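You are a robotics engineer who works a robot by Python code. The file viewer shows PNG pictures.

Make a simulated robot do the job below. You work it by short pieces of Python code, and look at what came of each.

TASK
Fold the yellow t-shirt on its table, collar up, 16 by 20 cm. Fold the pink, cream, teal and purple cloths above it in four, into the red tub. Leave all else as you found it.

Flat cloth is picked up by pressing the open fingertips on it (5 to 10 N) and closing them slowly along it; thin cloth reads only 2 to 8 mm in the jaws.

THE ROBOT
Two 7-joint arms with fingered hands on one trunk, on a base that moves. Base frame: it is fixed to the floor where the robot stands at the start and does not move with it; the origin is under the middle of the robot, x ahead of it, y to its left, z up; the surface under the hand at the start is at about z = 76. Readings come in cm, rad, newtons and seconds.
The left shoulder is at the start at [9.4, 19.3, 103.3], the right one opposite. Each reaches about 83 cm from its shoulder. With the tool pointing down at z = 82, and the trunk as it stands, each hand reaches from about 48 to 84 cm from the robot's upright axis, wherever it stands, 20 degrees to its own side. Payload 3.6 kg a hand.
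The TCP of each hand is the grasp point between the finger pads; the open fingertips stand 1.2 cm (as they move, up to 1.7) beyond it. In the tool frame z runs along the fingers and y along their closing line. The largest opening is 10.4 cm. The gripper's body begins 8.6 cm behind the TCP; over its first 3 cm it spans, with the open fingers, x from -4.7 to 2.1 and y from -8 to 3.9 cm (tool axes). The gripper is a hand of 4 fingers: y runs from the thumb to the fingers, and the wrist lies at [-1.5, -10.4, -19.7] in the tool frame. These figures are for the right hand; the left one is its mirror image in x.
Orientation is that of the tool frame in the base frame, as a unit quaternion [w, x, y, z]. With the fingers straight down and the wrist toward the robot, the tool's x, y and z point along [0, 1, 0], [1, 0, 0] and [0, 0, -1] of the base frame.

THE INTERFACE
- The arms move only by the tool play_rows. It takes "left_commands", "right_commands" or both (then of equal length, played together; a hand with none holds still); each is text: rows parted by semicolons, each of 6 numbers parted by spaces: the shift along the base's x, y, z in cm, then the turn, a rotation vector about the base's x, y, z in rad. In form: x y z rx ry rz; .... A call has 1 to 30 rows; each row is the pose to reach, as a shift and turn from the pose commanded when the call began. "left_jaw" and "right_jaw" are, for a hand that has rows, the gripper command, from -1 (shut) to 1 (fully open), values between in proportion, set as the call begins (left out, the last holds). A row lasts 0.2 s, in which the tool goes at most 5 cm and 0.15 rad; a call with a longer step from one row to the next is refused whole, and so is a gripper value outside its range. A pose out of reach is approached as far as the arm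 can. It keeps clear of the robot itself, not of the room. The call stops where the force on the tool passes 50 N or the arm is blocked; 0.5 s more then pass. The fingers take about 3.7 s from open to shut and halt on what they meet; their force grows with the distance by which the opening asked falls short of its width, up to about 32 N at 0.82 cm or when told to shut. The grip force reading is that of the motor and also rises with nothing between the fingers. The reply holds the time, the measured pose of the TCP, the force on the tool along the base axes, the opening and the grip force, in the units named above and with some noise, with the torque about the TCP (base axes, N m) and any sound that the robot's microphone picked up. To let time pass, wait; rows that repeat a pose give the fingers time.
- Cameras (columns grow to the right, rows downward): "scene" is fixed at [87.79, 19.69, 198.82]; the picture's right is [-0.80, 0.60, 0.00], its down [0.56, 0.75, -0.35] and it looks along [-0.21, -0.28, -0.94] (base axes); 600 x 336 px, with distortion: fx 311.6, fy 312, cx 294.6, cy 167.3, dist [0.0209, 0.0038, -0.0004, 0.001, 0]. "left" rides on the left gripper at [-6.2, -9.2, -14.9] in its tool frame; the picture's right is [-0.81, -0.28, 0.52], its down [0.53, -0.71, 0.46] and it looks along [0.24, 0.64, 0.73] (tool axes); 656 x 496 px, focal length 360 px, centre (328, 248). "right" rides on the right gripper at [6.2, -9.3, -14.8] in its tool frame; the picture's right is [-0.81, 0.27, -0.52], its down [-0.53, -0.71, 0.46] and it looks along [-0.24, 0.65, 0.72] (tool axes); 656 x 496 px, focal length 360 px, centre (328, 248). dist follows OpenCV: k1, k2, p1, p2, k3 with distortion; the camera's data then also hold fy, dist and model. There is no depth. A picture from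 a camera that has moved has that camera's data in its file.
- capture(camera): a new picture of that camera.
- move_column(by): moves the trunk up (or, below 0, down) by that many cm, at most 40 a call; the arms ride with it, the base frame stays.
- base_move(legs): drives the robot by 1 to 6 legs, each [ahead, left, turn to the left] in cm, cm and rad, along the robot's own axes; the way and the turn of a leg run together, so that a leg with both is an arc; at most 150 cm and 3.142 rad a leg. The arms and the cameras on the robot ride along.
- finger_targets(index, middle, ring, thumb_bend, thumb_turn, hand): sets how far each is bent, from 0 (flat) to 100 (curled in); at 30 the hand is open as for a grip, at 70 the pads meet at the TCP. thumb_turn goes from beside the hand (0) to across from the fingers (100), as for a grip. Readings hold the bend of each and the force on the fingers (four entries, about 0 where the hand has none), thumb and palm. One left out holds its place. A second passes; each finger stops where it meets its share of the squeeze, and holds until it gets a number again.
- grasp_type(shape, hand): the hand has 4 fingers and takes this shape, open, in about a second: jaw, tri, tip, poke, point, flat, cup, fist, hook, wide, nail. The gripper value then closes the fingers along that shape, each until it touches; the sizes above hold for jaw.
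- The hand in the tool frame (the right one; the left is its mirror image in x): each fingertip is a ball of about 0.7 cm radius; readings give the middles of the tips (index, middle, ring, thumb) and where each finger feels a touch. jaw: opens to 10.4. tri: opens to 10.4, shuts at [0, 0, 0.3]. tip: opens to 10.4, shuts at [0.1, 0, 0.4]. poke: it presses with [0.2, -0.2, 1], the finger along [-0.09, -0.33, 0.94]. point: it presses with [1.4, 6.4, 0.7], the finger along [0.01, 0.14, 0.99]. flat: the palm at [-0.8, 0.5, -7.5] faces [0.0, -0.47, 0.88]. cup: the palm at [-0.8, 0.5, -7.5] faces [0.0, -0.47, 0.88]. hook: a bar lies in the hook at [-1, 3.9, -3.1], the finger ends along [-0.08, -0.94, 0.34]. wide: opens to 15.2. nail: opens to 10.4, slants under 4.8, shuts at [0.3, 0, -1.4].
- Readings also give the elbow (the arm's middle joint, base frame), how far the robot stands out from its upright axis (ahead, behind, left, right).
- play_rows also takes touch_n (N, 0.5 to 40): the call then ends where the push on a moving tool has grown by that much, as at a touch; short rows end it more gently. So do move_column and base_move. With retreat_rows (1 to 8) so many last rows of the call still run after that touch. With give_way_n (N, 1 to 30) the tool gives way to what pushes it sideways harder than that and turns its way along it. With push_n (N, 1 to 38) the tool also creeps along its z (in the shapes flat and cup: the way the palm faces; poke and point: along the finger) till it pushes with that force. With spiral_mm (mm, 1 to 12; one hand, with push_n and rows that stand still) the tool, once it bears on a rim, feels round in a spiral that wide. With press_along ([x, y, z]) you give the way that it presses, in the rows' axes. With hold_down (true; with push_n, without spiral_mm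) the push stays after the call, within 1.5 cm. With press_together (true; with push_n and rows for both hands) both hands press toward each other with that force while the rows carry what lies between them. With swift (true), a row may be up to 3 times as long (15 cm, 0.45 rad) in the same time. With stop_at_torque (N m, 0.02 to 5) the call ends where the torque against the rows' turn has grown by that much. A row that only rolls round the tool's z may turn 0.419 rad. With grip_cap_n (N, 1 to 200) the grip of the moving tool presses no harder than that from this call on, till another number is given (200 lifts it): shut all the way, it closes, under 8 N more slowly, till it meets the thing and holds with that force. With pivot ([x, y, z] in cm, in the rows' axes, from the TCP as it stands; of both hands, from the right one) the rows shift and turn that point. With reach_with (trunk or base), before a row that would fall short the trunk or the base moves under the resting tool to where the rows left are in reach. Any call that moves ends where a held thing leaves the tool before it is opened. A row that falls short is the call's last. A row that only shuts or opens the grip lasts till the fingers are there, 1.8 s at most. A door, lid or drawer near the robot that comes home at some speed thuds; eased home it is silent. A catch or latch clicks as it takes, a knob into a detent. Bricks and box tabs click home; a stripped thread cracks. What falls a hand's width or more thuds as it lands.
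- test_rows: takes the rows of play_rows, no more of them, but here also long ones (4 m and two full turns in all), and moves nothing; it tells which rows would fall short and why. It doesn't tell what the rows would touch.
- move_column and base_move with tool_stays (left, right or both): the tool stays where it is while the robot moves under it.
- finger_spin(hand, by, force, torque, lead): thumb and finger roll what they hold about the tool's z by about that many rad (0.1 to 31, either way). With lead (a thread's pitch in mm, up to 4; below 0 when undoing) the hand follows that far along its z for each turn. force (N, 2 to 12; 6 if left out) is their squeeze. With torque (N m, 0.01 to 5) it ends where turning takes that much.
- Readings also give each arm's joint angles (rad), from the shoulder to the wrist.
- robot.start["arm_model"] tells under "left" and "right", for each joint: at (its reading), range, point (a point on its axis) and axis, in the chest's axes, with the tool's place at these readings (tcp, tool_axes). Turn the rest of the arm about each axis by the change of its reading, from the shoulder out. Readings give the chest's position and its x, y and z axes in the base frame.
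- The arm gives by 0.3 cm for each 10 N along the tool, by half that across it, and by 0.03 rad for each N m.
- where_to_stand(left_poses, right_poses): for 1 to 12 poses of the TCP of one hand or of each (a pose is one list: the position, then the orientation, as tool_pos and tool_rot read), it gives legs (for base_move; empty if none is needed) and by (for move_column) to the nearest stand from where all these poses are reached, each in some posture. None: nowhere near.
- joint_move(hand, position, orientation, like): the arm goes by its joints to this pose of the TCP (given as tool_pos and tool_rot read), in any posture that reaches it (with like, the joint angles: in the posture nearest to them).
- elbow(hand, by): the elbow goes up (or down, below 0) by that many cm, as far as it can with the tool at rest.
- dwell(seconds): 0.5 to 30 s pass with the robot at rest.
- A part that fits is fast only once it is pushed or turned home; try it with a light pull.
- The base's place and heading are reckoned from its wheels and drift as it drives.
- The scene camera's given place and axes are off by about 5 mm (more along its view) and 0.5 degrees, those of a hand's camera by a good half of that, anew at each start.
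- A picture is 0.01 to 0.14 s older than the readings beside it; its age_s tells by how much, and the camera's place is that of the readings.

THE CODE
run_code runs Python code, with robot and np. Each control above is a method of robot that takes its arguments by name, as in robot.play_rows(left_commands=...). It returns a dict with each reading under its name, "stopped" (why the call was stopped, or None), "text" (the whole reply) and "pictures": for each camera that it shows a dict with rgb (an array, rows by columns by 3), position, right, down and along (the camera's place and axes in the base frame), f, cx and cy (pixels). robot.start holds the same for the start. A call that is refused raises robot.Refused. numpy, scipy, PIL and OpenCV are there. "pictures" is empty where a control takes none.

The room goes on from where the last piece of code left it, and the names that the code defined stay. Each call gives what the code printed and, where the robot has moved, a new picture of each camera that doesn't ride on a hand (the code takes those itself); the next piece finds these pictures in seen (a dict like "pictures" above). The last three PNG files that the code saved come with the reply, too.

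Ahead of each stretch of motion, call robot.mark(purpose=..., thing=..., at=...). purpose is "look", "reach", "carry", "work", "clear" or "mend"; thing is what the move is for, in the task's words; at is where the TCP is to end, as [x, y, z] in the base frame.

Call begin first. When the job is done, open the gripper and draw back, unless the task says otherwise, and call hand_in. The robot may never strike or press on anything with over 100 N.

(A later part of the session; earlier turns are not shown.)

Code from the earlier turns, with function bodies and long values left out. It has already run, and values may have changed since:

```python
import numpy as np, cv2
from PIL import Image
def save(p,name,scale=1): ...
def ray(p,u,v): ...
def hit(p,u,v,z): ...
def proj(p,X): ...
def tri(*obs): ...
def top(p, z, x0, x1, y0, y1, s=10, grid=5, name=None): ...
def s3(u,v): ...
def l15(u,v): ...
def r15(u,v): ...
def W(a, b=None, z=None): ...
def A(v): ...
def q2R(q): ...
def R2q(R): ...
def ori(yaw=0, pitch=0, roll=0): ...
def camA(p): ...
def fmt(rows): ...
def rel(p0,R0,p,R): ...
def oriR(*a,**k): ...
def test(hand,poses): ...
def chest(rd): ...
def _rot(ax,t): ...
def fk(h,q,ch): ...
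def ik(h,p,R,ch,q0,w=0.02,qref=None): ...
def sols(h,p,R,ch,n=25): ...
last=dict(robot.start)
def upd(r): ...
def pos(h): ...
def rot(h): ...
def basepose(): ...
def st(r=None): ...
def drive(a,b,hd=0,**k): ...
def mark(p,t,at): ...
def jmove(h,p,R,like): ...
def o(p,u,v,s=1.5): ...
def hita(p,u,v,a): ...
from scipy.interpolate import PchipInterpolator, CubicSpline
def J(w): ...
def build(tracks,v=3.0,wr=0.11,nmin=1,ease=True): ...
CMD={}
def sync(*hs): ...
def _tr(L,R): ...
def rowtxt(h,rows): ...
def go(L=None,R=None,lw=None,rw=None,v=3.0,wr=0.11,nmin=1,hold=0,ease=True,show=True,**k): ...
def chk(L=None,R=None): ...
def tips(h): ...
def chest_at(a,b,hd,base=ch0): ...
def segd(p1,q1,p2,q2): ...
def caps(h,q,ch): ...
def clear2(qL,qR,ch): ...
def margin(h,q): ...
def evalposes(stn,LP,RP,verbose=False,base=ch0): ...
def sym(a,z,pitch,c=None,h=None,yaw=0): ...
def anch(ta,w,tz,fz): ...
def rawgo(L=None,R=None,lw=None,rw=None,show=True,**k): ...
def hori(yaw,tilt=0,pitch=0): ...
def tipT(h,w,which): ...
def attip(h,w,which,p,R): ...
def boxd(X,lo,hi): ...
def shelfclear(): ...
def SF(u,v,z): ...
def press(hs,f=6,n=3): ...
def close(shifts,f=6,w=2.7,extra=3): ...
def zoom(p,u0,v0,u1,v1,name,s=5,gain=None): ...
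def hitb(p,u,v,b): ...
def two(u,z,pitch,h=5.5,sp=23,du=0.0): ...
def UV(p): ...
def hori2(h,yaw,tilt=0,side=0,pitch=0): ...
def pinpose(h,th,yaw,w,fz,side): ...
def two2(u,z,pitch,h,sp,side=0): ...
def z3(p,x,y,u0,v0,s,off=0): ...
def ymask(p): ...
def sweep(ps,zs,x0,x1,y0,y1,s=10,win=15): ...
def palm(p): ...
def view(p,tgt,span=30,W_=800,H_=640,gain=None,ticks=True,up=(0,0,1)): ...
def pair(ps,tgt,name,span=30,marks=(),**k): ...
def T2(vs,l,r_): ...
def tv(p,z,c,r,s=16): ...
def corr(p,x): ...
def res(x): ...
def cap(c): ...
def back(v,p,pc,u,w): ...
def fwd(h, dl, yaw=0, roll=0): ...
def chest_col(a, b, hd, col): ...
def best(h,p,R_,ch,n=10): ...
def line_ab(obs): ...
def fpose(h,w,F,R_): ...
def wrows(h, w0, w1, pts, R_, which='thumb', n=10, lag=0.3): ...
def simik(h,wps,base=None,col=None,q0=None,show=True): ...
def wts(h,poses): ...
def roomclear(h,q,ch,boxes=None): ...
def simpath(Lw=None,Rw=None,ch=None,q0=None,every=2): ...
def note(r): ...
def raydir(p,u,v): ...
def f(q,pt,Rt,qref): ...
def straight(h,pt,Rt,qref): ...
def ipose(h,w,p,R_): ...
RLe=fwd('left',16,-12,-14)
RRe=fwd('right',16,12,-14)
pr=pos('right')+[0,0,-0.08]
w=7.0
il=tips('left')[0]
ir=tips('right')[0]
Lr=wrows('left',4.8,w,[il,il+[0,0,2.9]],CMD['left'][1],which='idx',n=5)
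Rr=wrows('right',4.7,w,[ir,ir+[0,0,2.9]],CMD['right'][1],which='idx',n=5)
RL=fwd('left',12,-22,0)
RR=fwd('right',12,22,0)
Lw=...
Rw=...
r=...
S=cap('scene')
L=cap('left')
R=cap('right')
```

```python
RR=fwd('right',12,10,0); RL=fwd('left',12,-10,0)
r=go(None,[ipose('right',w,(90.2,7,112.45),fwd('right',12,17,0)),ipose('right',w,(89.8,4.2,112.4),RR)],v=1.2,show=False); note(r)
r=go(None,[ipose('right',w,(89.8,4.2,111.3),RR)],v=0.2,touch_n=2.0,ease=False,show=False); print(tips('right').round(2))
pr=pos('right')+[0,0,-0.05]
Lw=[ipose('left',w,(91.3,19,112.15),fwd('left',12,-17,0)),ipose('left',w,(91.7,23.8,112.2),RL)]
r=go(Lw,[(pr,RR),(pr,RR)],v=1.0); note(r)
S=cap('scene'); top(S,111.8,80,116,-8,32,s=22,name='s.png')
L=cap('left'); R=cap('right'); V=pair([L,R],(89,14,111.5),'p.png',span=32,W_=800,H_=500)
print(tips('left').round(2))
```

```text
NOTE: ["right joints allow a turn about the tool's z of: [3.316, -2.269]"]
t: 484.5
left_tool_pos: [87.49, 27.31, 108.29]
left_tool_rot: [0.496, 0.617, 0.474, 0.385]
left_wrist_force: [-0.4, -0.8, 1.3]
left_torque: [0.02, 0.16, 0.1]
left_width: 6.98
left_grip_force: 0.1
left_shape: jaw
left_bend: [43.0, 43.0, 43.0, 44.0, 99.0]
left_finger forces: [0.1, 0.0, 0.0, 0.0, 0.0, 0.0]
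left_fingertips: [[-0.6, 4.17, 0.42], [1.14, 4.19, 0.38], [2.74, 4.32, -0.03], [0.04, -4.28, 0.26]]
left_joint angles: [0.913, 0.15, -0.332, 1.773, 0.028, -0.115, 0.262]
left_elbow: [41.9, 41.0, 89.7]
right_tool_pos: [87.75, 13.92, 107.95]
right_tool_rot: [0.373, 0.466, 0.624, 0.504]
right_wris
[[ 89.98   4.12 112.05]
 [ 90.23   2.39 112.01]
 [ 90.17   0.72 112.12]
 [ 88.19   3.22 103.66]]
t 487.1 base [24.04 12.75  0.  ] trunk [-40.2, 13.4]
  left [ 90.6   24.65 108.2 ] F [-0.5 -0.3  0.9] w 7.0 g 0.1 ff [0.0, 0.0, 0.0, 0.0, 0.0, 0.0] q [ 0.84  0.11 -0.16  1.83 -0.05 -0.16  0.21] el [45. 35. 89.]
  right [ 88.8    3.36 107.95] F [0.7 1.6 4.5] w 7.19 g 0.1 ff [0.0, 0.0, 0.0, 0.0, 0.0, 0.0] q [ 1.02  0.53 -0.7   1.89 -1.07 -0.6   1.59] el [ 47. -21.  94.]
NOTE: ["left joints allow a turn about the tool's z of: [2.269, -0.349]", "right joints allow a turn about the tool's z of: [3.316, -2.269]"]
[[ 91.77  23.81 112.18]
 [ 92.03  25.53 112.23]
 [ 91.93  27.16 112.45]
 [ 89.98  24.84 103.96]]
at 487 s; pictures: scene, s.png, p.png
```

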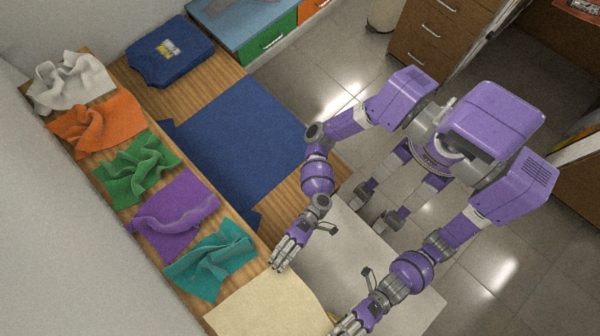

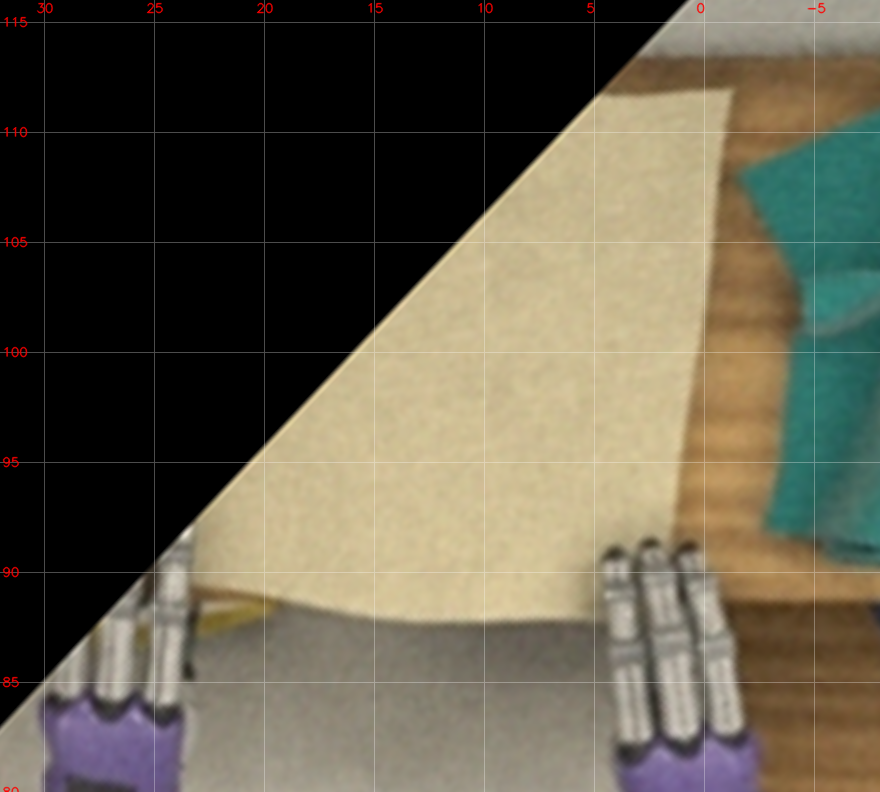

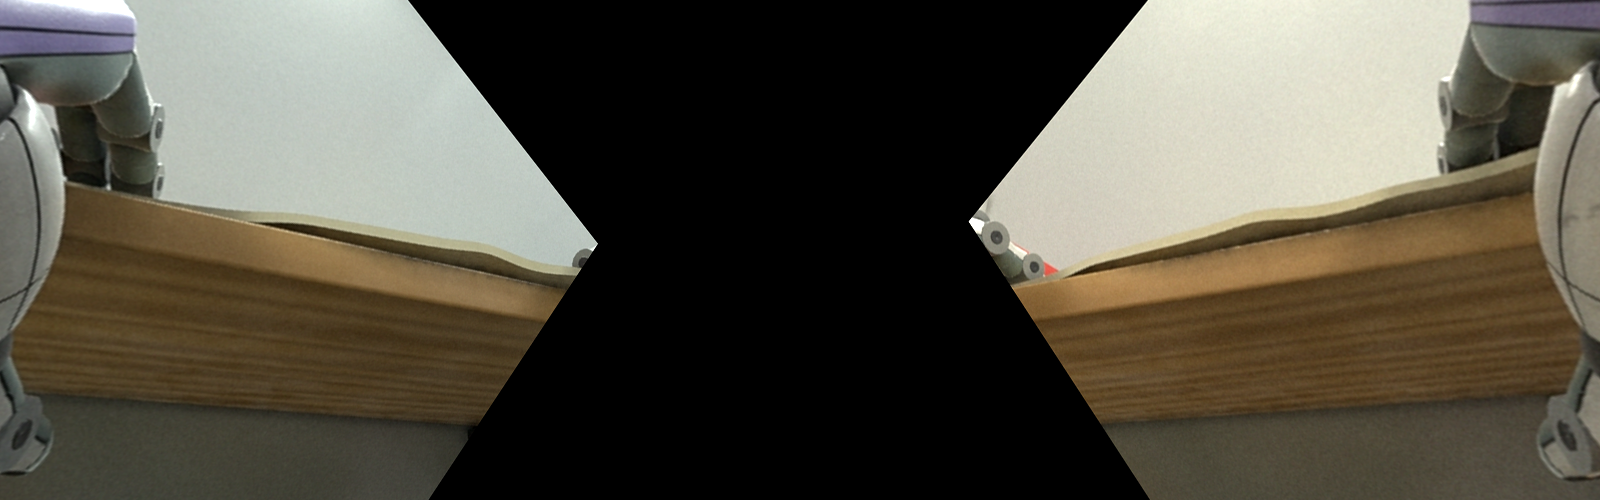

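```python
mark('work','cream cloth',(86.5,13.5,111))
r=go([ipose('left',w,(91.7,23.3,112.25),RL)],None,v=1,show=False)
r=go([ipose('left',w,(91.7,23.3,111.3),RL)],None,v=0.2,touch_n=2.0,ease=False,show=False); print(tips('left').round(2))
zl=pos('left')[2]-0.06; pl=pos('left').copy(); pr=CMD['right'][0].copy()
dl_=87.3-tips('left')[0][0]; dr_=87.3-tips('right')[0][0]; print(dl_,dr_)
r=go([(np.array([pl[0]+dl_,pl[1],zl]),RL)],[(pr+[dr_,0,0],RR)],v=1.0); note(r)
S=cap('scene'); top(S,111.8,80,116,-8,32,s=22,name='s.png')
L=cap('left'); R=cap('right'); V=pair([L,R],(87,14,111),'p.png',span=32,W_=800,H_=500)
print(tips('left').round(2));print(tips('right').round(2))
```

```text
t: 489.1
left_tool_pos: [87.04, 34.8, 107.92]
left_tool_rot: [0.453, 0.567, 0.533, 0.435]
left_wrist_force: [0.5, -0.1, 3.2]
left_torque: [0.03, 0.17, -0.05]
left_width: 6.95
left_grip_force: 0.1
left_shape: jaw
left_bend: [43.0, 43.0, 43.0, 44.0, 99.0]
left_finger forces: [0.1, 0.1, 0.0, 0.1, 0.1, 0.1]
left_fingertips: [[-0.48, 4.16, 0.49], [1.07, 4.3, 0.37], [2.74, 4.32, -0.03], [0.04, -4.28, 0.26]]
left_joint angles: [0.834, 0.091, -0.161, 1.829, -0.065, -0.15, 0.201]
left_elbow: [40.1, 39.4, 88.5]
right_tool_pos: [87.71, 13.95, 108.01]
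right_tool_rot: [0.377, 0.463, 0.624, 0.505]
right_wri
[[ 91.83  23.38 111.88]
 [ 92.01  24.92 112.06]
 [ 91.91  26.63 112.18]
 [ 89.95  24.32 103.68]]
-4.527116724499109 -2.683631197622617
t 491.1 base [24.04 12.75  0.  ] trunk [-40.2, 13.4]
  left [ 86.1   24.12 107.85] F [ 0.1 -0.4  1.4] w 6.79 g 0.2 ff [0.0, 0.0, 0.1, 0.0, 0.0, 0.0] q [ 0.7   0.09 -0.15  2.01 -0.07 -0.2   0.2 ] el [41. 34. 87.]
  right [ 86.11   3.36 107.95] F [0.2 1.1 1.2] w 7.1 g 0.0 ff [0.0, 0.0, 0.0, 0.0, 0.0, 0.0] q [ 0.96  0.56 -0.7   2.   -1.04 -0.64  1.53] el [ 46. -22.  94.]
NOTE: ["left joints allow a turn about the tool's z of: [2.094, -0.349]", "right joints allow a turn about the tool's z of: [1.92, -2.094]"]
[[ 87.21  23.29 111.84]
 [ 87.47  25.01 111.73]
 [ 87.43  26.68 112.07]
 [ 85.47  24.25 103.61]]
[[ 87.34   4.12 111.9 ]
 [ 87.53   2.46 112.01]
 [ 87.47   0.78 112.15]
 [ 85.55   3.23 103.66]]
at 492 s; pictures: scene, s.png, p.png
```

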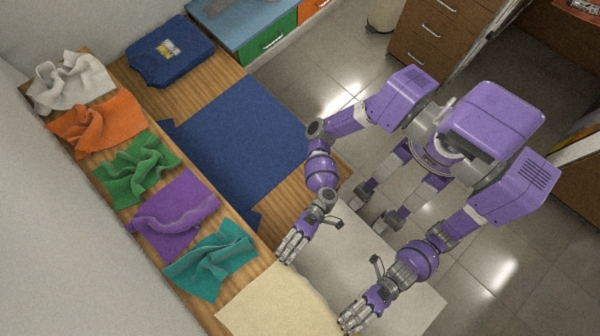

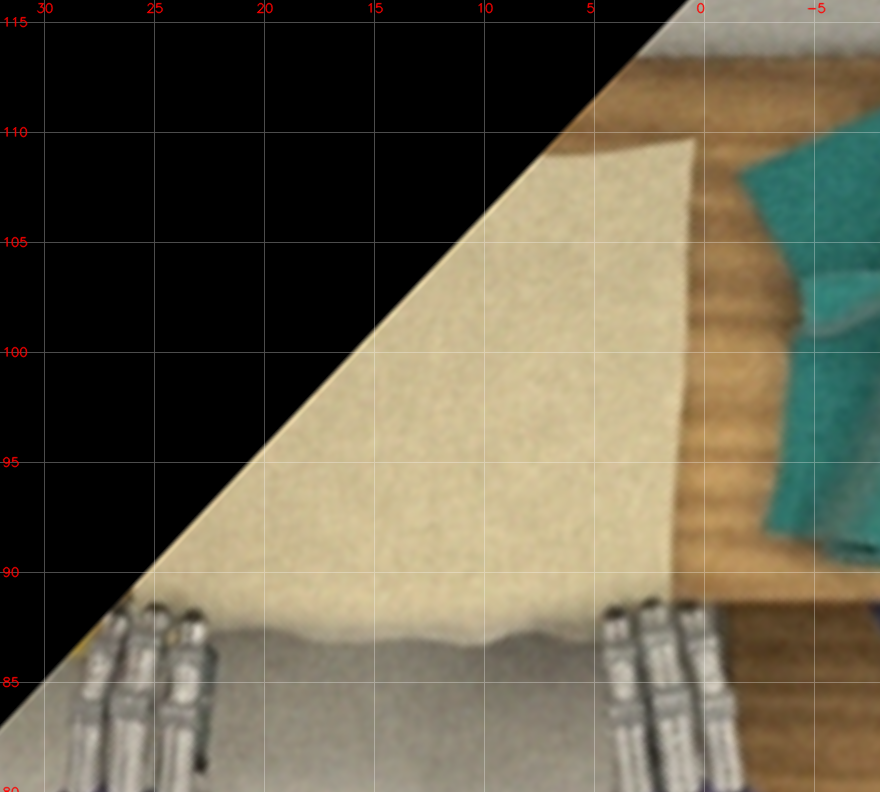

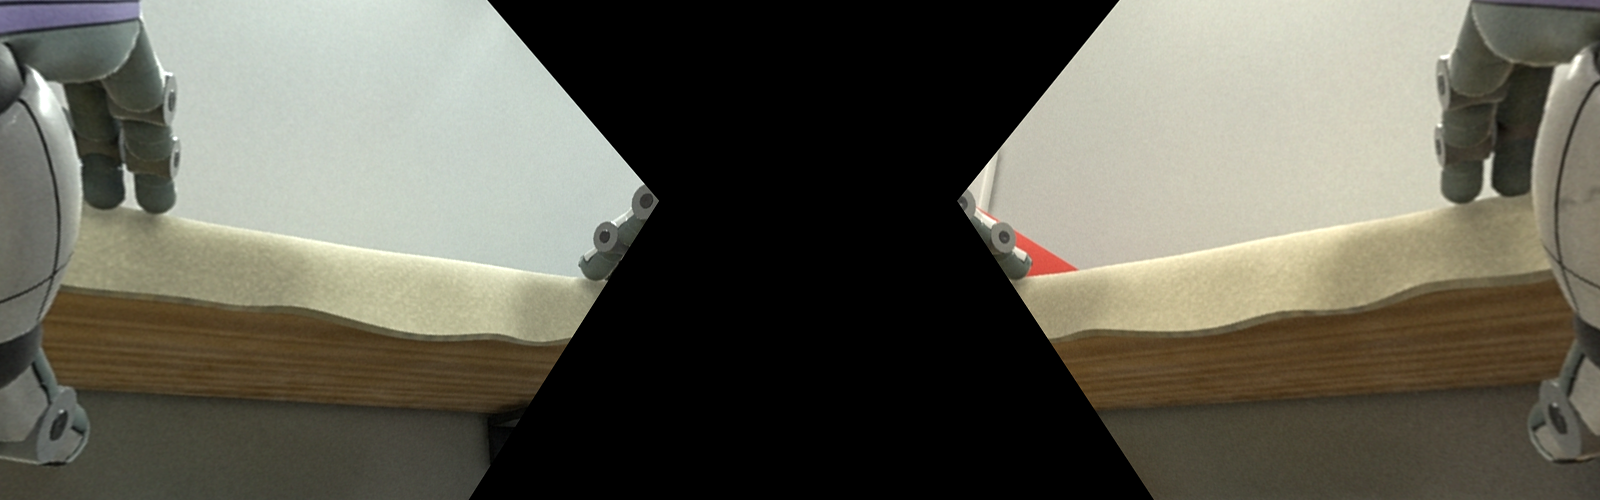

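```python
for a_ in (86.2,86.7): print(hita(V[0],90,289,a_).round(1),hita(V[1],1500-800,276,a_).round(1))
def scoop(h,R_,w0,w1,b,a0,n=9,z0=None):
    t=tips(h)[3]
    pts=[t,(a0-0.5,b,107.0),(a0-0.35,b,107.9),(a0-1.0,b,108.7),(a0-1.65,b,109.6),(a0-1.7,b,110.2)]
    P=PchipInterpolator([0,0.3,0.45,0.62,0.82,1],np.array(pts,float)); out=[]
    for i in range(n):
        wi=max(w1,w0-0.56*max(0,i+0.7)); out.append(attip(h,wi,'thumb',P((i+1)/n),R_))
    return out
Lr=scoop('left',RL,7,2.8,24.3,87.9,n=11); Rr=scoop('right',RR,7,2.8,3.2,87.9,n=11)
r=chk(Lr,Rr)
if 'every row' in r['text']:
    mark('reach','cream cloth',(86,13.7,111.5))
    r=rawgo(Lr,Rr,lw=2.8,rw=2.8); note(r)
    S=cap('scene'); top(S,111.3,80,100,-4,32,s=28,name='s.png')
    L=cap('left'); R=cap('right')
    a=view(L,tips('left')[3],span=11,W_=800,H_=560); b=view(R,tips('right')[3],span=11,W_=800,H_=560); Image.fromarray(np.hstack([a['rgb'],b['rgb']])).save('p.png')
    print(tips('left').round(2));print(tips('right').round(2))
```

```text
[ 86.2  24.3 107.7] [ 86.2   3.9 108.1]
[ 86.7  24.4 107.9] [ 86.7   3.8 108.3]
every row is in reach
t 494.8 base [24.04 12.75  0.  ] trunk [-40.2, 13.4]
  left [ 86.46  24.25 112.34] F [-0.4 -0.1  1.4] w 2.73 g 0.0 ff [0.1, 0.0, 0.0, 0.0, 0.0, 0.0] q [ 0.8   0.1  -0.16  2.06 -0.05 -0.35  0.2 ] el [44. 35. 88.]
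  right [ 86.43   3.27 112.42] F [0.2 0.8 1. ] w 2.94 g 0.0 ff [0.0, 0.0, 0.1, 0.0, 0.0, 0.0] q [ 1.08  0.6  -0.71  2.05 -0.83 -0.71  1.4 ] el [ 48. -23.  96.]
NOTE: ["left joints allow a turn about the tool's z of: [1.92, -0.349]", "right joints allow a turn about the tool's z of: [2.967, -2.094]"]
[[ 87.18  23.58 114.27]
 [ 87.42  25.19 114.36]
 [ 87.32  26.78 114.46]
 [ 86.24  24.3  110.13]]
[[ 87.17   4.01 114.5 ]
 [ 87.48   2.36 114.39]
 [ 87.28   0.61 114.53]
 [ 86.31   3.32 110.18]]
at 495 s; pictures: scene, s.png, p.png
```

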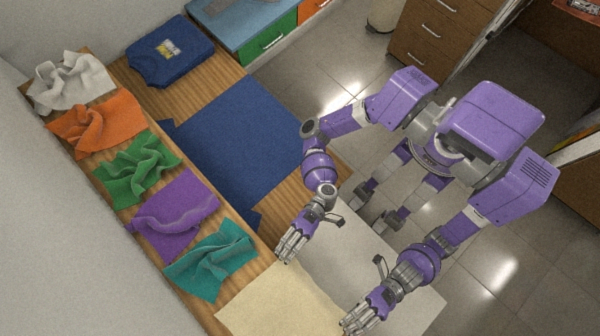

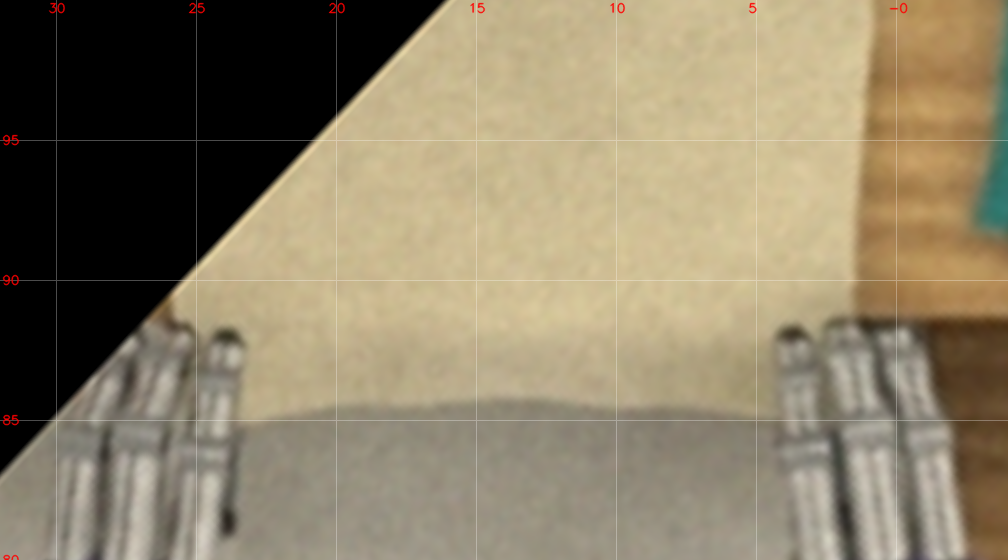

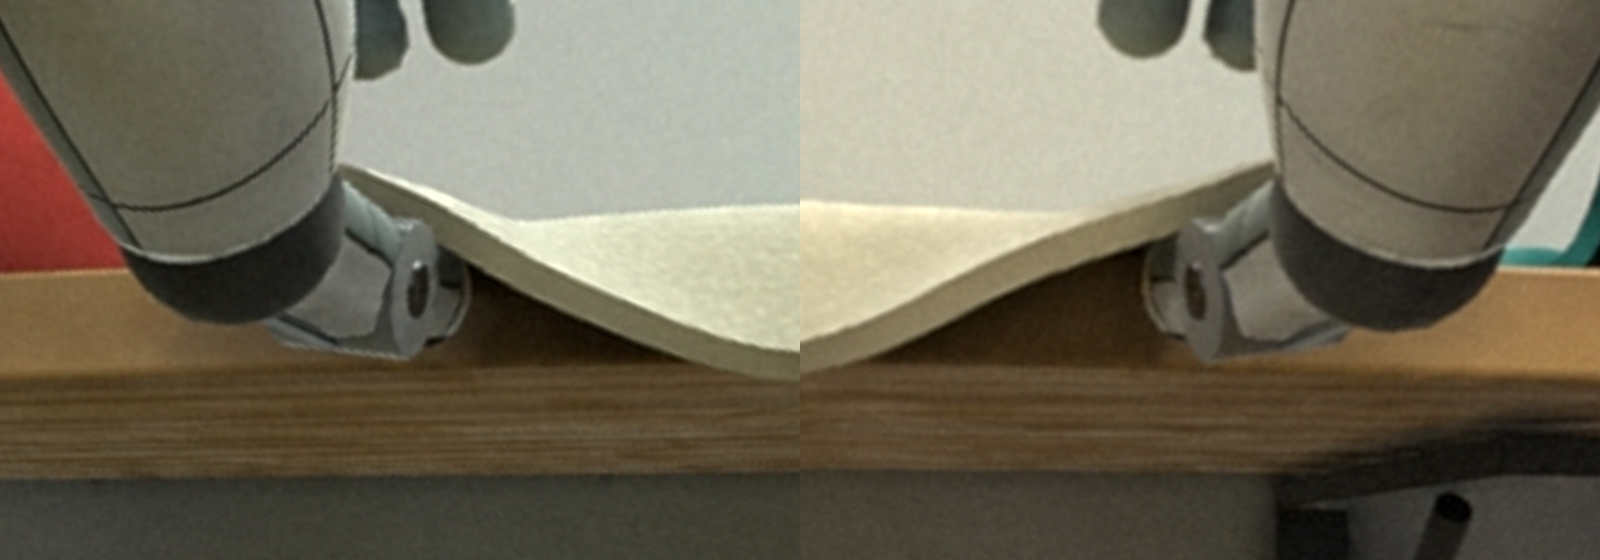

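```python
tl=tips('left')[3]; tr_=tips('right')[3]
def closerows(h,R_,w0,t,n=8):
    return [attip(h,max(0.3,w0-0.56*(i+0.7)),'thumb',t,R_) for i in range(n)]
r=rawgo(closerows('left',RL,2.8,tl+[0,0,0.1]),closerows('right',RR,2.8,tr_+[0,0,0.1]),lw=0,rw=0,grip_cap_n=8); note(r)
print(last['left_fingertips'],last['right_fingertips'])
ok=last['left_fingertips'][3][1]<-0.6 and last['right_fingertips'][3][1]<-0.6
Lw=[((84.5,25,115),fwd('left',20,-12,3)),((80.5,26,118),fwd('left',32,-14,6))]
Rw=[((84.5,4.1,115),fwd('right',20,12,3)),((80.5,5.1,118),fwd('right',32,14,6))]
qq=simpath(Lw,Rw,every=10); r=chk(Lw,Rw)
if ok and 'every row' in r['text']:
    mark('carry','cream cloth',(47,20,100))
    r=go(Lw,Rw,v=2.2); note(r)
    L=cap('left'); R=cap('right'); Image.fromarray(np.hstack([L['rgb'],R['rgb']])).save('lr.png')
```

```text
t 497.3 base [24.04 12.75  0.  ] trunk [-40.2, 13.4]
  left [ 86.19  24.32 111.12] F [-0.5 -0.4  1.4] w 0.0 g 8.0 ff [0.1, 0.1, 0.0, 0.1, 0.0, 0.0] q [ 0.77  0.1  -0.16  2.05 -0.05 -0.31  0.2 ] el [43. 35. 88.]
  right [ 86.27   3.29 111.32] F [-0.2  1.1  1.5] w 0.0 g 8.0 ff [0.0, 0.0, 0.0, 0.0, 0.0, 0.0] q [ 1.05  0.59 -0.7   2.05 -0.88 -0.69  1.42] el [ 47. -22.  95.]
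NOTE: ["left joints allow a turn about the tool's z of: [2.094, -0.349]", "right joints allow a turn about the tool's z of: [2.967, -2.094]"]
[[-0.91, 0.39, 0.57], [1.13, 0.36, 0.6], [2.73, -0.05, -0.07], [-0.02, -0.98, 0.47]] [[0.61, 0.31, 0.38], [-1.09, 0.16, 0.6], [-2.81, -0.09, 0.0], [-0.02, -1.07, 0.36]]
left [ 86.  25. 112.] [ 0.8   0.13 -0.16  2.11 -0.02 -0.43  0.21] 0.0 0.0 (1.3, 'shelf', 3)
left [ 80.  26. 118.] [ 1.06  0.21 -0.11  2.38  0.18 -1.24  0.28] 0.0 0.0 (8.8, 'shelf', 3)
right [ 86.   4. 112.] [ 1.1   0.61 -0.73  2.09 -0.73 -0.75  1.34] 0.0 0.0 (1.2, 'shelf', 3)
right [ 80.   5. 118.] [ 1.43  0.65 -0.75  2.36 -0.01 -1.29  1.05] 0.0 0.0 (8.8, 'shelf', 3)
every row is in reach
t 499.2 base [24.04 12.75  0.  ] trunk [-40.2, 13.4]
  left [ 80.54  25.96 117.96] F [-0.1  0.   0.8] w 0.0 g 8.0 ff [0.0, 0.1, 0.0, 0.0, 0.0, 0.0] q [ 1.06  0.25 -0.15  2.38  0.16 -1.24  0.35] el [50. 39. 93.]
  right [ 80.52   5.12 118.01] F [-0.3  1.   0.2] w 0.0 g 8.3 ff [0.0, 0.0, 0.1, 0.1, 0.0, 0.0] q [ 1.42  0.65 -0.74  2.36 -0.01 -1.28  1.03] el [ 54. -24. 103.]
NOTE: ["left joints allow a turn about the tool's z of: [4.712, -1.745]", "right joints allow a turn about the tool's z of: [1.571, -4.887]"]
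at 499 s; pictures: scene, lr.png
```

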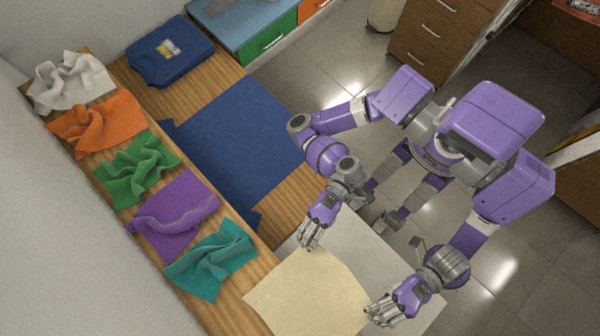

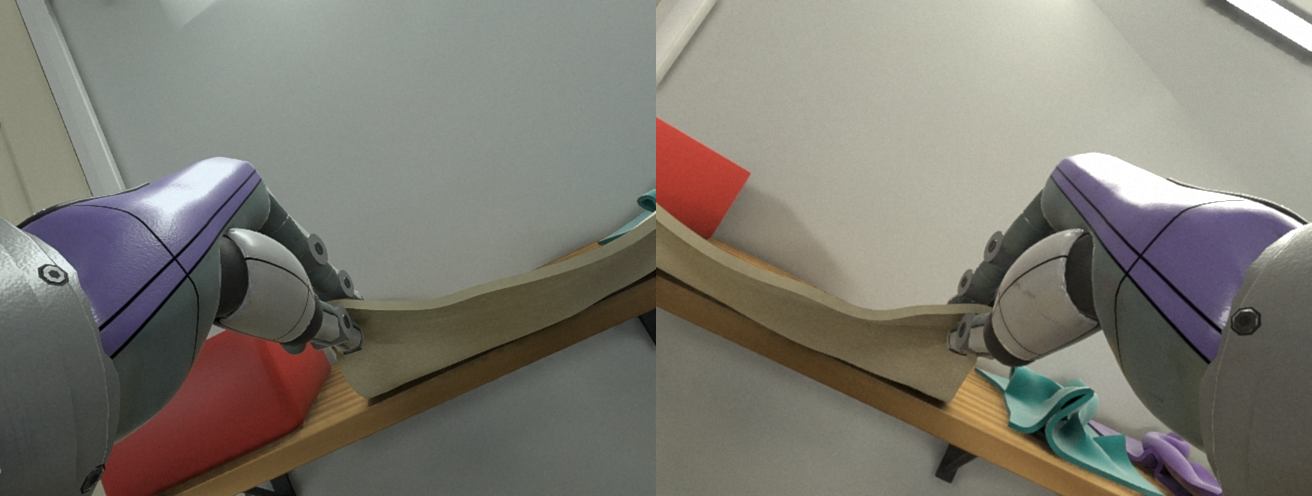

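```python
r=drive(-9.5,17.5,0); note(r); sync(); st(r)
S=cap('scene'); top(S,95,35,70,-5,45,s=18,name='s.png')
print(last['left_fingertips'],last['right_fingertips'])
```

```text
t 501.8 base [-8.49 17.43 -0.01] trunk [-40.2, 13.4]
  left [ 47.77  30.82 117.92] F [-0.9 -0.2  1.2] w 0.0 g 7.7 ff [0.0, 0.1, 0.0, 0.0, 0.1, 0.1] q [ 1.06  0.25 -0.14  2.38  0.16 -1.24  0.34] el [17. 44. 93.]
  right [ 47.72  10.02 118.03] F [0.3 0.9 1. ] w 0.0 g 7.9 ff [0.0, 0.0, 0.1, 0.0, 0.0, 0.0] q [ 1.42  0.65 -0.75  2.36 -0.01 -1.29  1.03] el [ 21. -19. 103.]
[[-0.91, 0.39, 0.57], [1.1, 0.25, 0.53], [2.73, -0.05, -0.07], [-0.02, -0.98, 0.47]] [[0.71, 0.33, 0.33], [-1.09, 0.16, 0.6], [-2.81, -0.09, 0.0], [-0.02, -1.07, 0.36]]
at 502 s; pictures: scene, s.png
```

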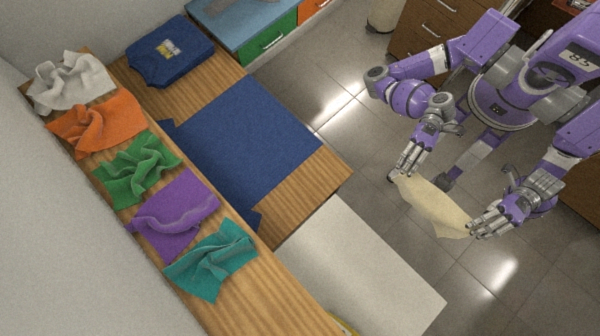

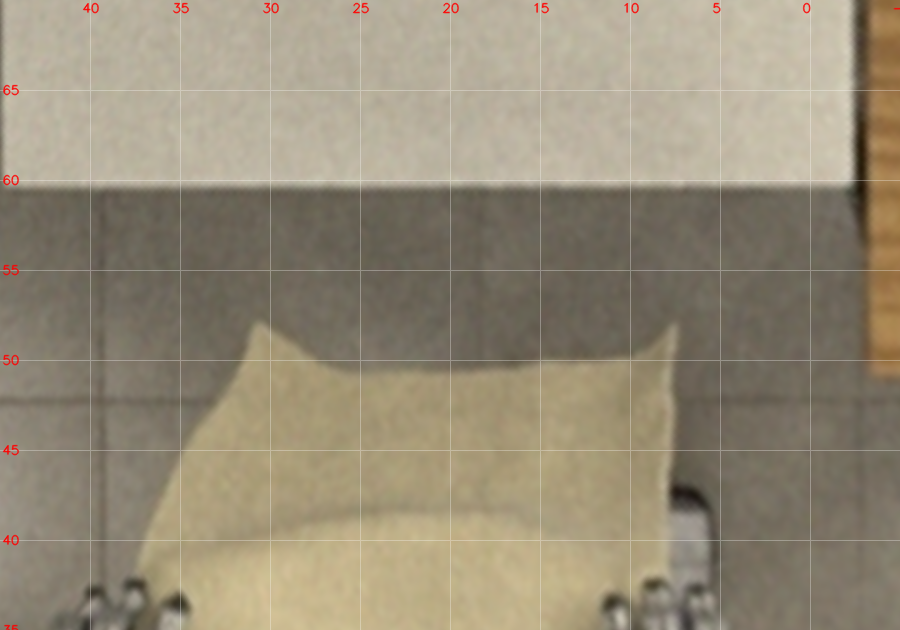

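```python
S=cap('scene'); top(S,95,35,70,-5,45,s=18,name='s.png')
L=cap('left'); R=cap('right'); Image.fromarray(np.hstack([L['rgb'],R['rgb']])).save('lr.png')
```

```text
at 505 s; pictures: s.png, lr.png
```

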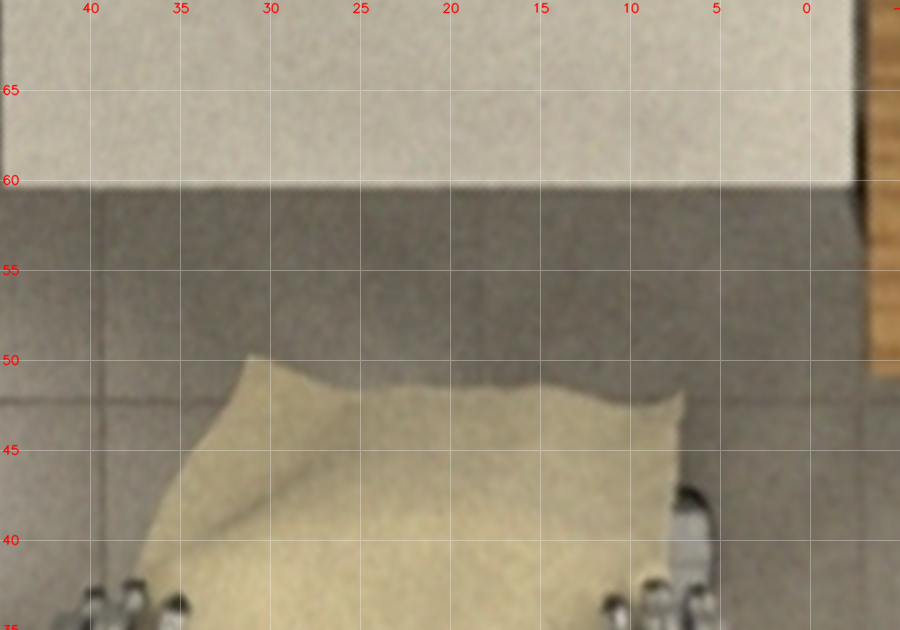

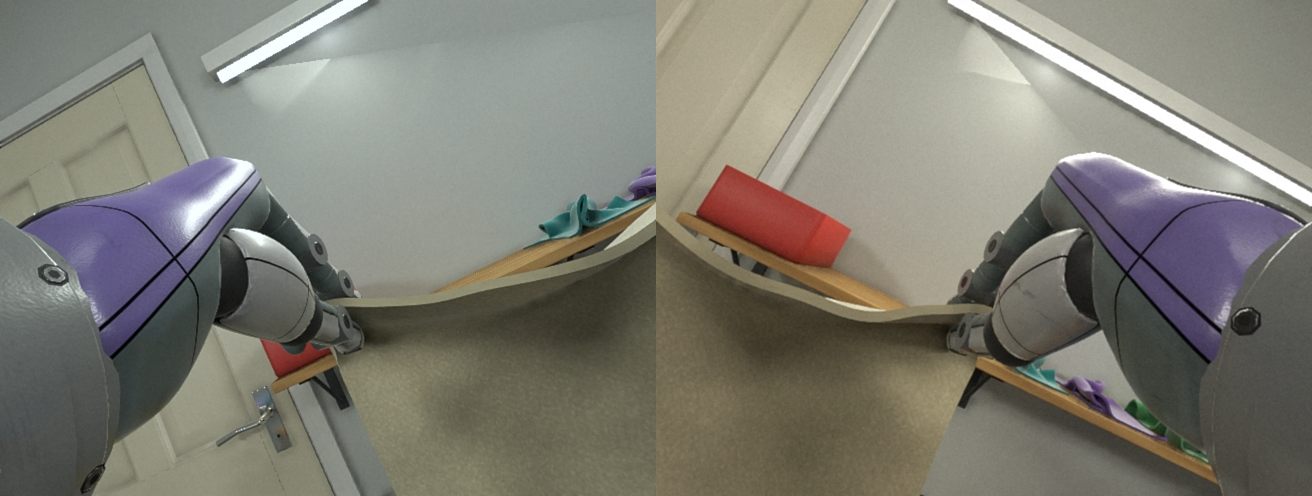

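```python
def laydown(bl,br,abase=4.2):
    RL=fwd('left',48,-14,6); RR=fwd('right',48,14,6)
    Lw=[((47,bl,105),fwd('left',42,-14,6)),((46.8,bl,95),RL),((47.5,bl,89),RL),((53,bl,86.8),RL),((62,bl,86.8),RL)]
    Rw=[((47,br,105),fwd('right',42,14,6)),((46.8,br,95),RR),((47.5,br,89),RR),((53,br,86.8),RR),((62,br,86.8),RR)]
    r=chk(Lw,Rw)
    if 'every row' not in r['text']: return None
    r=go(Lw,Rw,v=3.0); note(r)
    if r.get('stopped'): return r
    r=drive(abase,basepose()[1],0); note(r); sync(); st(r); return r
mark('work','cream cloth',(75,20.4,87))
laydown(30.8,10.0)
S=cap('scene'); top(S,76.4,50,85,-5,45,s=20,name='s.png')
print(tips('left').round(1),tips('right').round(1))
```

```text
every row is in reach
t 509.3 base [-8.53 17.44 -0.01] trunk [-40.2, 13.4]
  left [62.06 30.74 86.76] F [ 0.1 -0.1  0.4] w 0.0 g 7.9 ff [0.0, 0.0, 0.0, 0.0, 0.1, 0.0] q [ 0.92  0.22 -0.29  1.46  0.13 -0.44  0.26] el [14. 43. 90.]
  right [62.01 10.03 86.75] F [-0.4  0.3  0.6] w 0.0 g 7.5 ff [0.1, 0.1, 0.0, 0.0, 0.0, 0.0] q [ 1.2   0.45 -0.94  1.44 -0.37 -0.58  1.3 ] el [ 19. -13.  96.]
NOTE: ["left joints allow a turn about the tool's z of: [0.524, -0.524]", "right joints allow a turn about the tool's z of: [3.142, -5.585]"]
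t 511.1 base [ 3.89 17.45  0.  ] trunk [-40.2, 13.5]
  left [74.55 31.33 86.76] F [-0.2 -0.3  0.6] w 0.0 g 7.8 ff [0.1, 0.1, 0.1, 0.1, 0.0, 0.0] q [ 0.92  0.22 -0.29  1.46  0.13 -0.44  0.26] el [26. 43. 90.]
  right [74.64 10.51 86.73] F [-0.3  0.5  0.4] w 0.0 g 8.0 ff [0.0, 0.0, 0.0, 0.0, 0.1, 0.0] q [ 1.2   0.45 -0.94  1.44 -0.38 -0.59  1.3 ] el [ 31. -13.  96.]
[[75.1 30.3 86.7]
 [75.2 32.3 86.5]
 [74.9 34.  86.6]
 [74.1 31.3 85.8]] [[75.  11.3 86.6]
 [75.3  9.6 86.3]
 [75.   7.7 86.5]
 [74.1 10.5 85.8]]
at 511 s; pictures: scene, s.png
```

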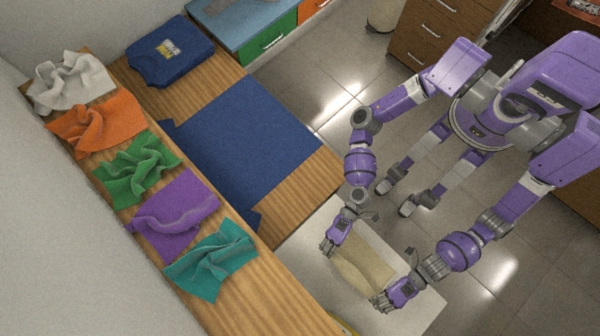

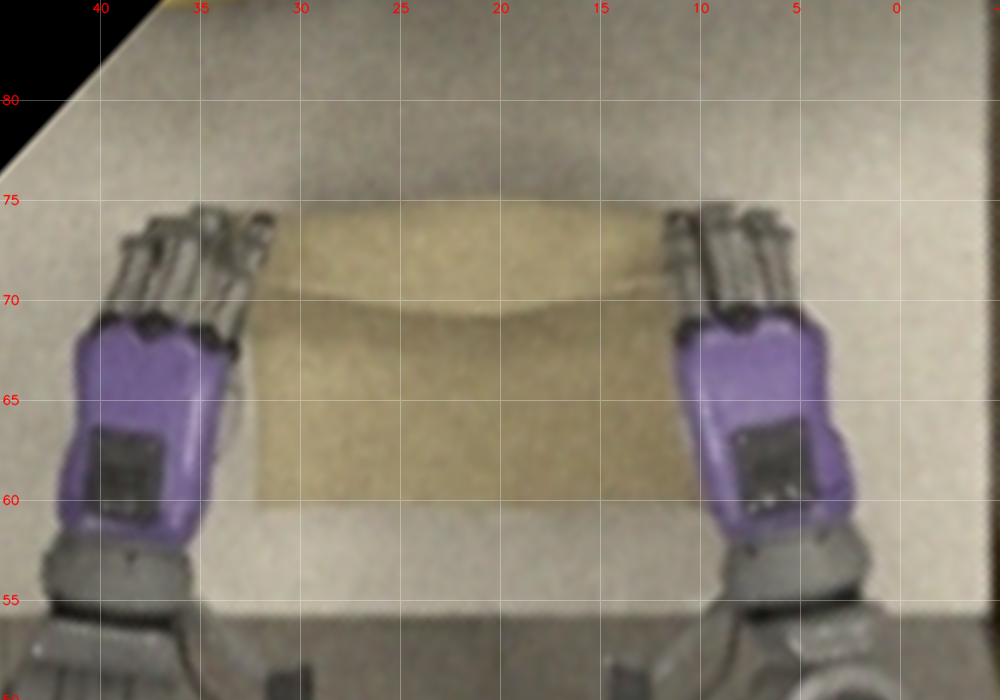

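```python
def foldback(al,bl,ar,br):
    RL=fwd('left',55,-12,4); RR=fwd('right',55,12,4)
    pl=CMD['left'][0]; pr=CMD['right'][0]
    def path(p,a,b,h,s,Rf): return [((p[0]-0.5,p[1],85),fwd(h,49,14*s,6)),((0.6*p[0]+0.4*a-0.3,0.6*p[1]+0.4*b,84.5),fwd(h,51,13*s,5)),((a+2.5,b,82.2),Rf),((a,b,78.5),Rf)]
    Lw=path(pl,al,bl,'left',-1,RL); Rw=path(pr,ar,br,'right',1,RR)
    r=chk(Lw,Rw)
    if 'every row' not in r['text']: return None
    r=go(Lw,Rw,v=2.0); note(r); return r
mark('work','cream cloth',(61.8,20.4,78.5))
foldback(61.8,30.85,61.8,9.95)
S=cap('scene'); top(S,77,50,80,0,40,s=26,name='s.png')
L=cap('left'); R=cap('right'); V=pair([L,R],(60,20.4,77),'p.png',span=30,W_=900,H_=500)
```

```text
every row is in reach
t 513.8 base [ 3.93 17.46  0.  ] trunk [-40.2, 13.5]
  left [61.77 30.93 78.52] F [ 0.1 -0.   0.6] w 0.0 g 7.9 ff [0.0, 0.1, 0.0, 0.1, 0.0, 0.1] q [ 0.51  0.22 -0.24  1.79 -0.   -0.5   0.27] el [14. 43. 86.]
  right [61.75 10.01 78.51] F [0.1 0.5 0.3] w 0.0 g 8.1 ff [0.1, 0.1, 0.1, 0.0, 0.0, 0.1] q [ 0.89  0.58 -0.98  1.77 -0.52 -0.78  1.36] el [ 23. -17.  92.]
NOTE: ["left joints allow a turn about the tool's z of: [0.873, -0.349]", "right joints allow a turn about the tool's z of: [3.142, -5.585]"]
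at 514 s; pictures: scene, s.png, p.png
```

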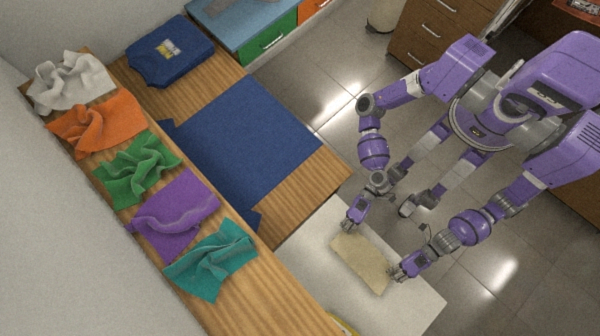

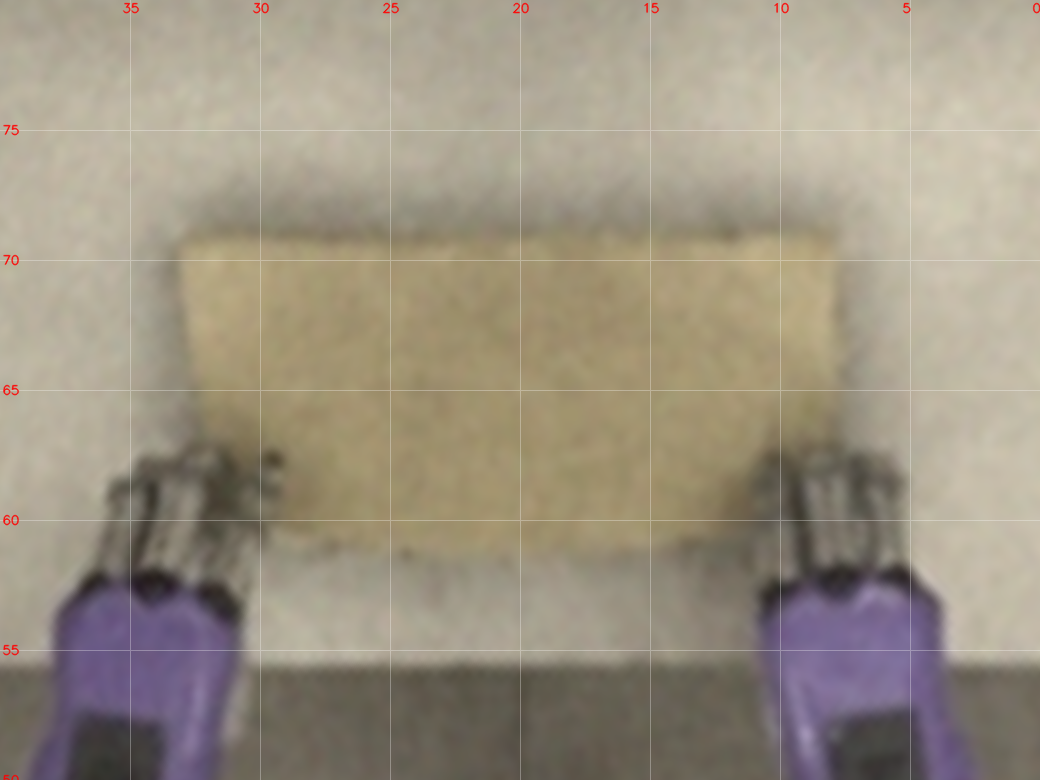

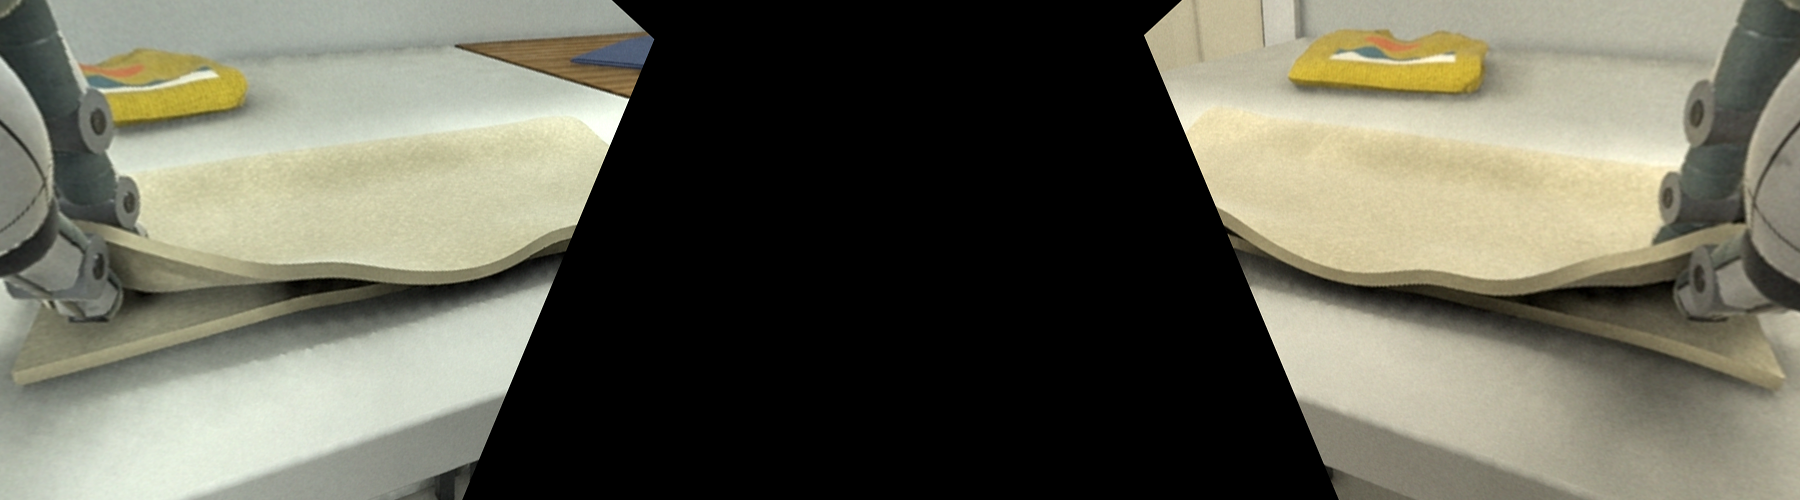

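```python
def release2(da=0.0):
    RL=CMD['left'][1]; RR=CMD['right'][1]
    if da: go([CMD['left'][0]+[da,0,0.1]],[CMD['right'][0]+[da,0,0.1]],v=0.5,show=False,ease=False)
    tl=tips('left')[3]; tr_=tips('right')[3]
    Lr=wrows('left',0,3.0,[tl,tl+[-0.1,0.1,0]],RL,n=6,lag=1.0); Rr=wrows('right',0,3.0,[tr_,tr_+[-0.1,-0.1,0]],RR,n=6,lag=1.0)
    r=rawgo(Lr,Rr,lw=3.0,rw=3.0,show=False)
    if last['left_width']>2.4 and last['right_width']>2.4:
        pl=CMD['left'][0]; pr=CMD['right'][0]
        r=go([pl+[-1.2,1.8,0],pl+[-2.5,4,0.3]],[pr+[-1.2,-1.8,0],pr+[-2.5,-4,0.3]],v=1.3)
    return r
mark('clear','cream cloth',(60,35,79.5))
release2(0.9)
S=cap('scene'); top(S,77,50,80,0,40,s=26,name='s.png')
L=cap('left'); R=cap('right'); V=pair([L,R],(60,20.4,77),'p.png',span=34,W_=900,H_=500)
```

```text
t 517.7 base [ 3.93 17.46  0.  ] trunk [-40.2, 13.5]
  left [61.18 34.86 79.53] F [-0.1 -0.1  0.7] w 3.04 g 0.0 ff [0.0, 0.0, 0.1, 0.0, 0.1, 0.0] q [ 0.49  0.34 -0.21  1.84  0.1  -0.5   0.28] el [14. 47. 87.]
  right [61.08  6.   79.6 ] F [0.  0.4 0.1] w 3.1 g 0.0 ff [0.0, 0.0, 0.1, 0.1, 0.0, 0.1] q [ 0.85  0.7  -0.92  1.85 -0.48 -0.74  1.36] el [ 22. -20.  94.]
at 518 s; pictures: scene, s.png, p.png
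```

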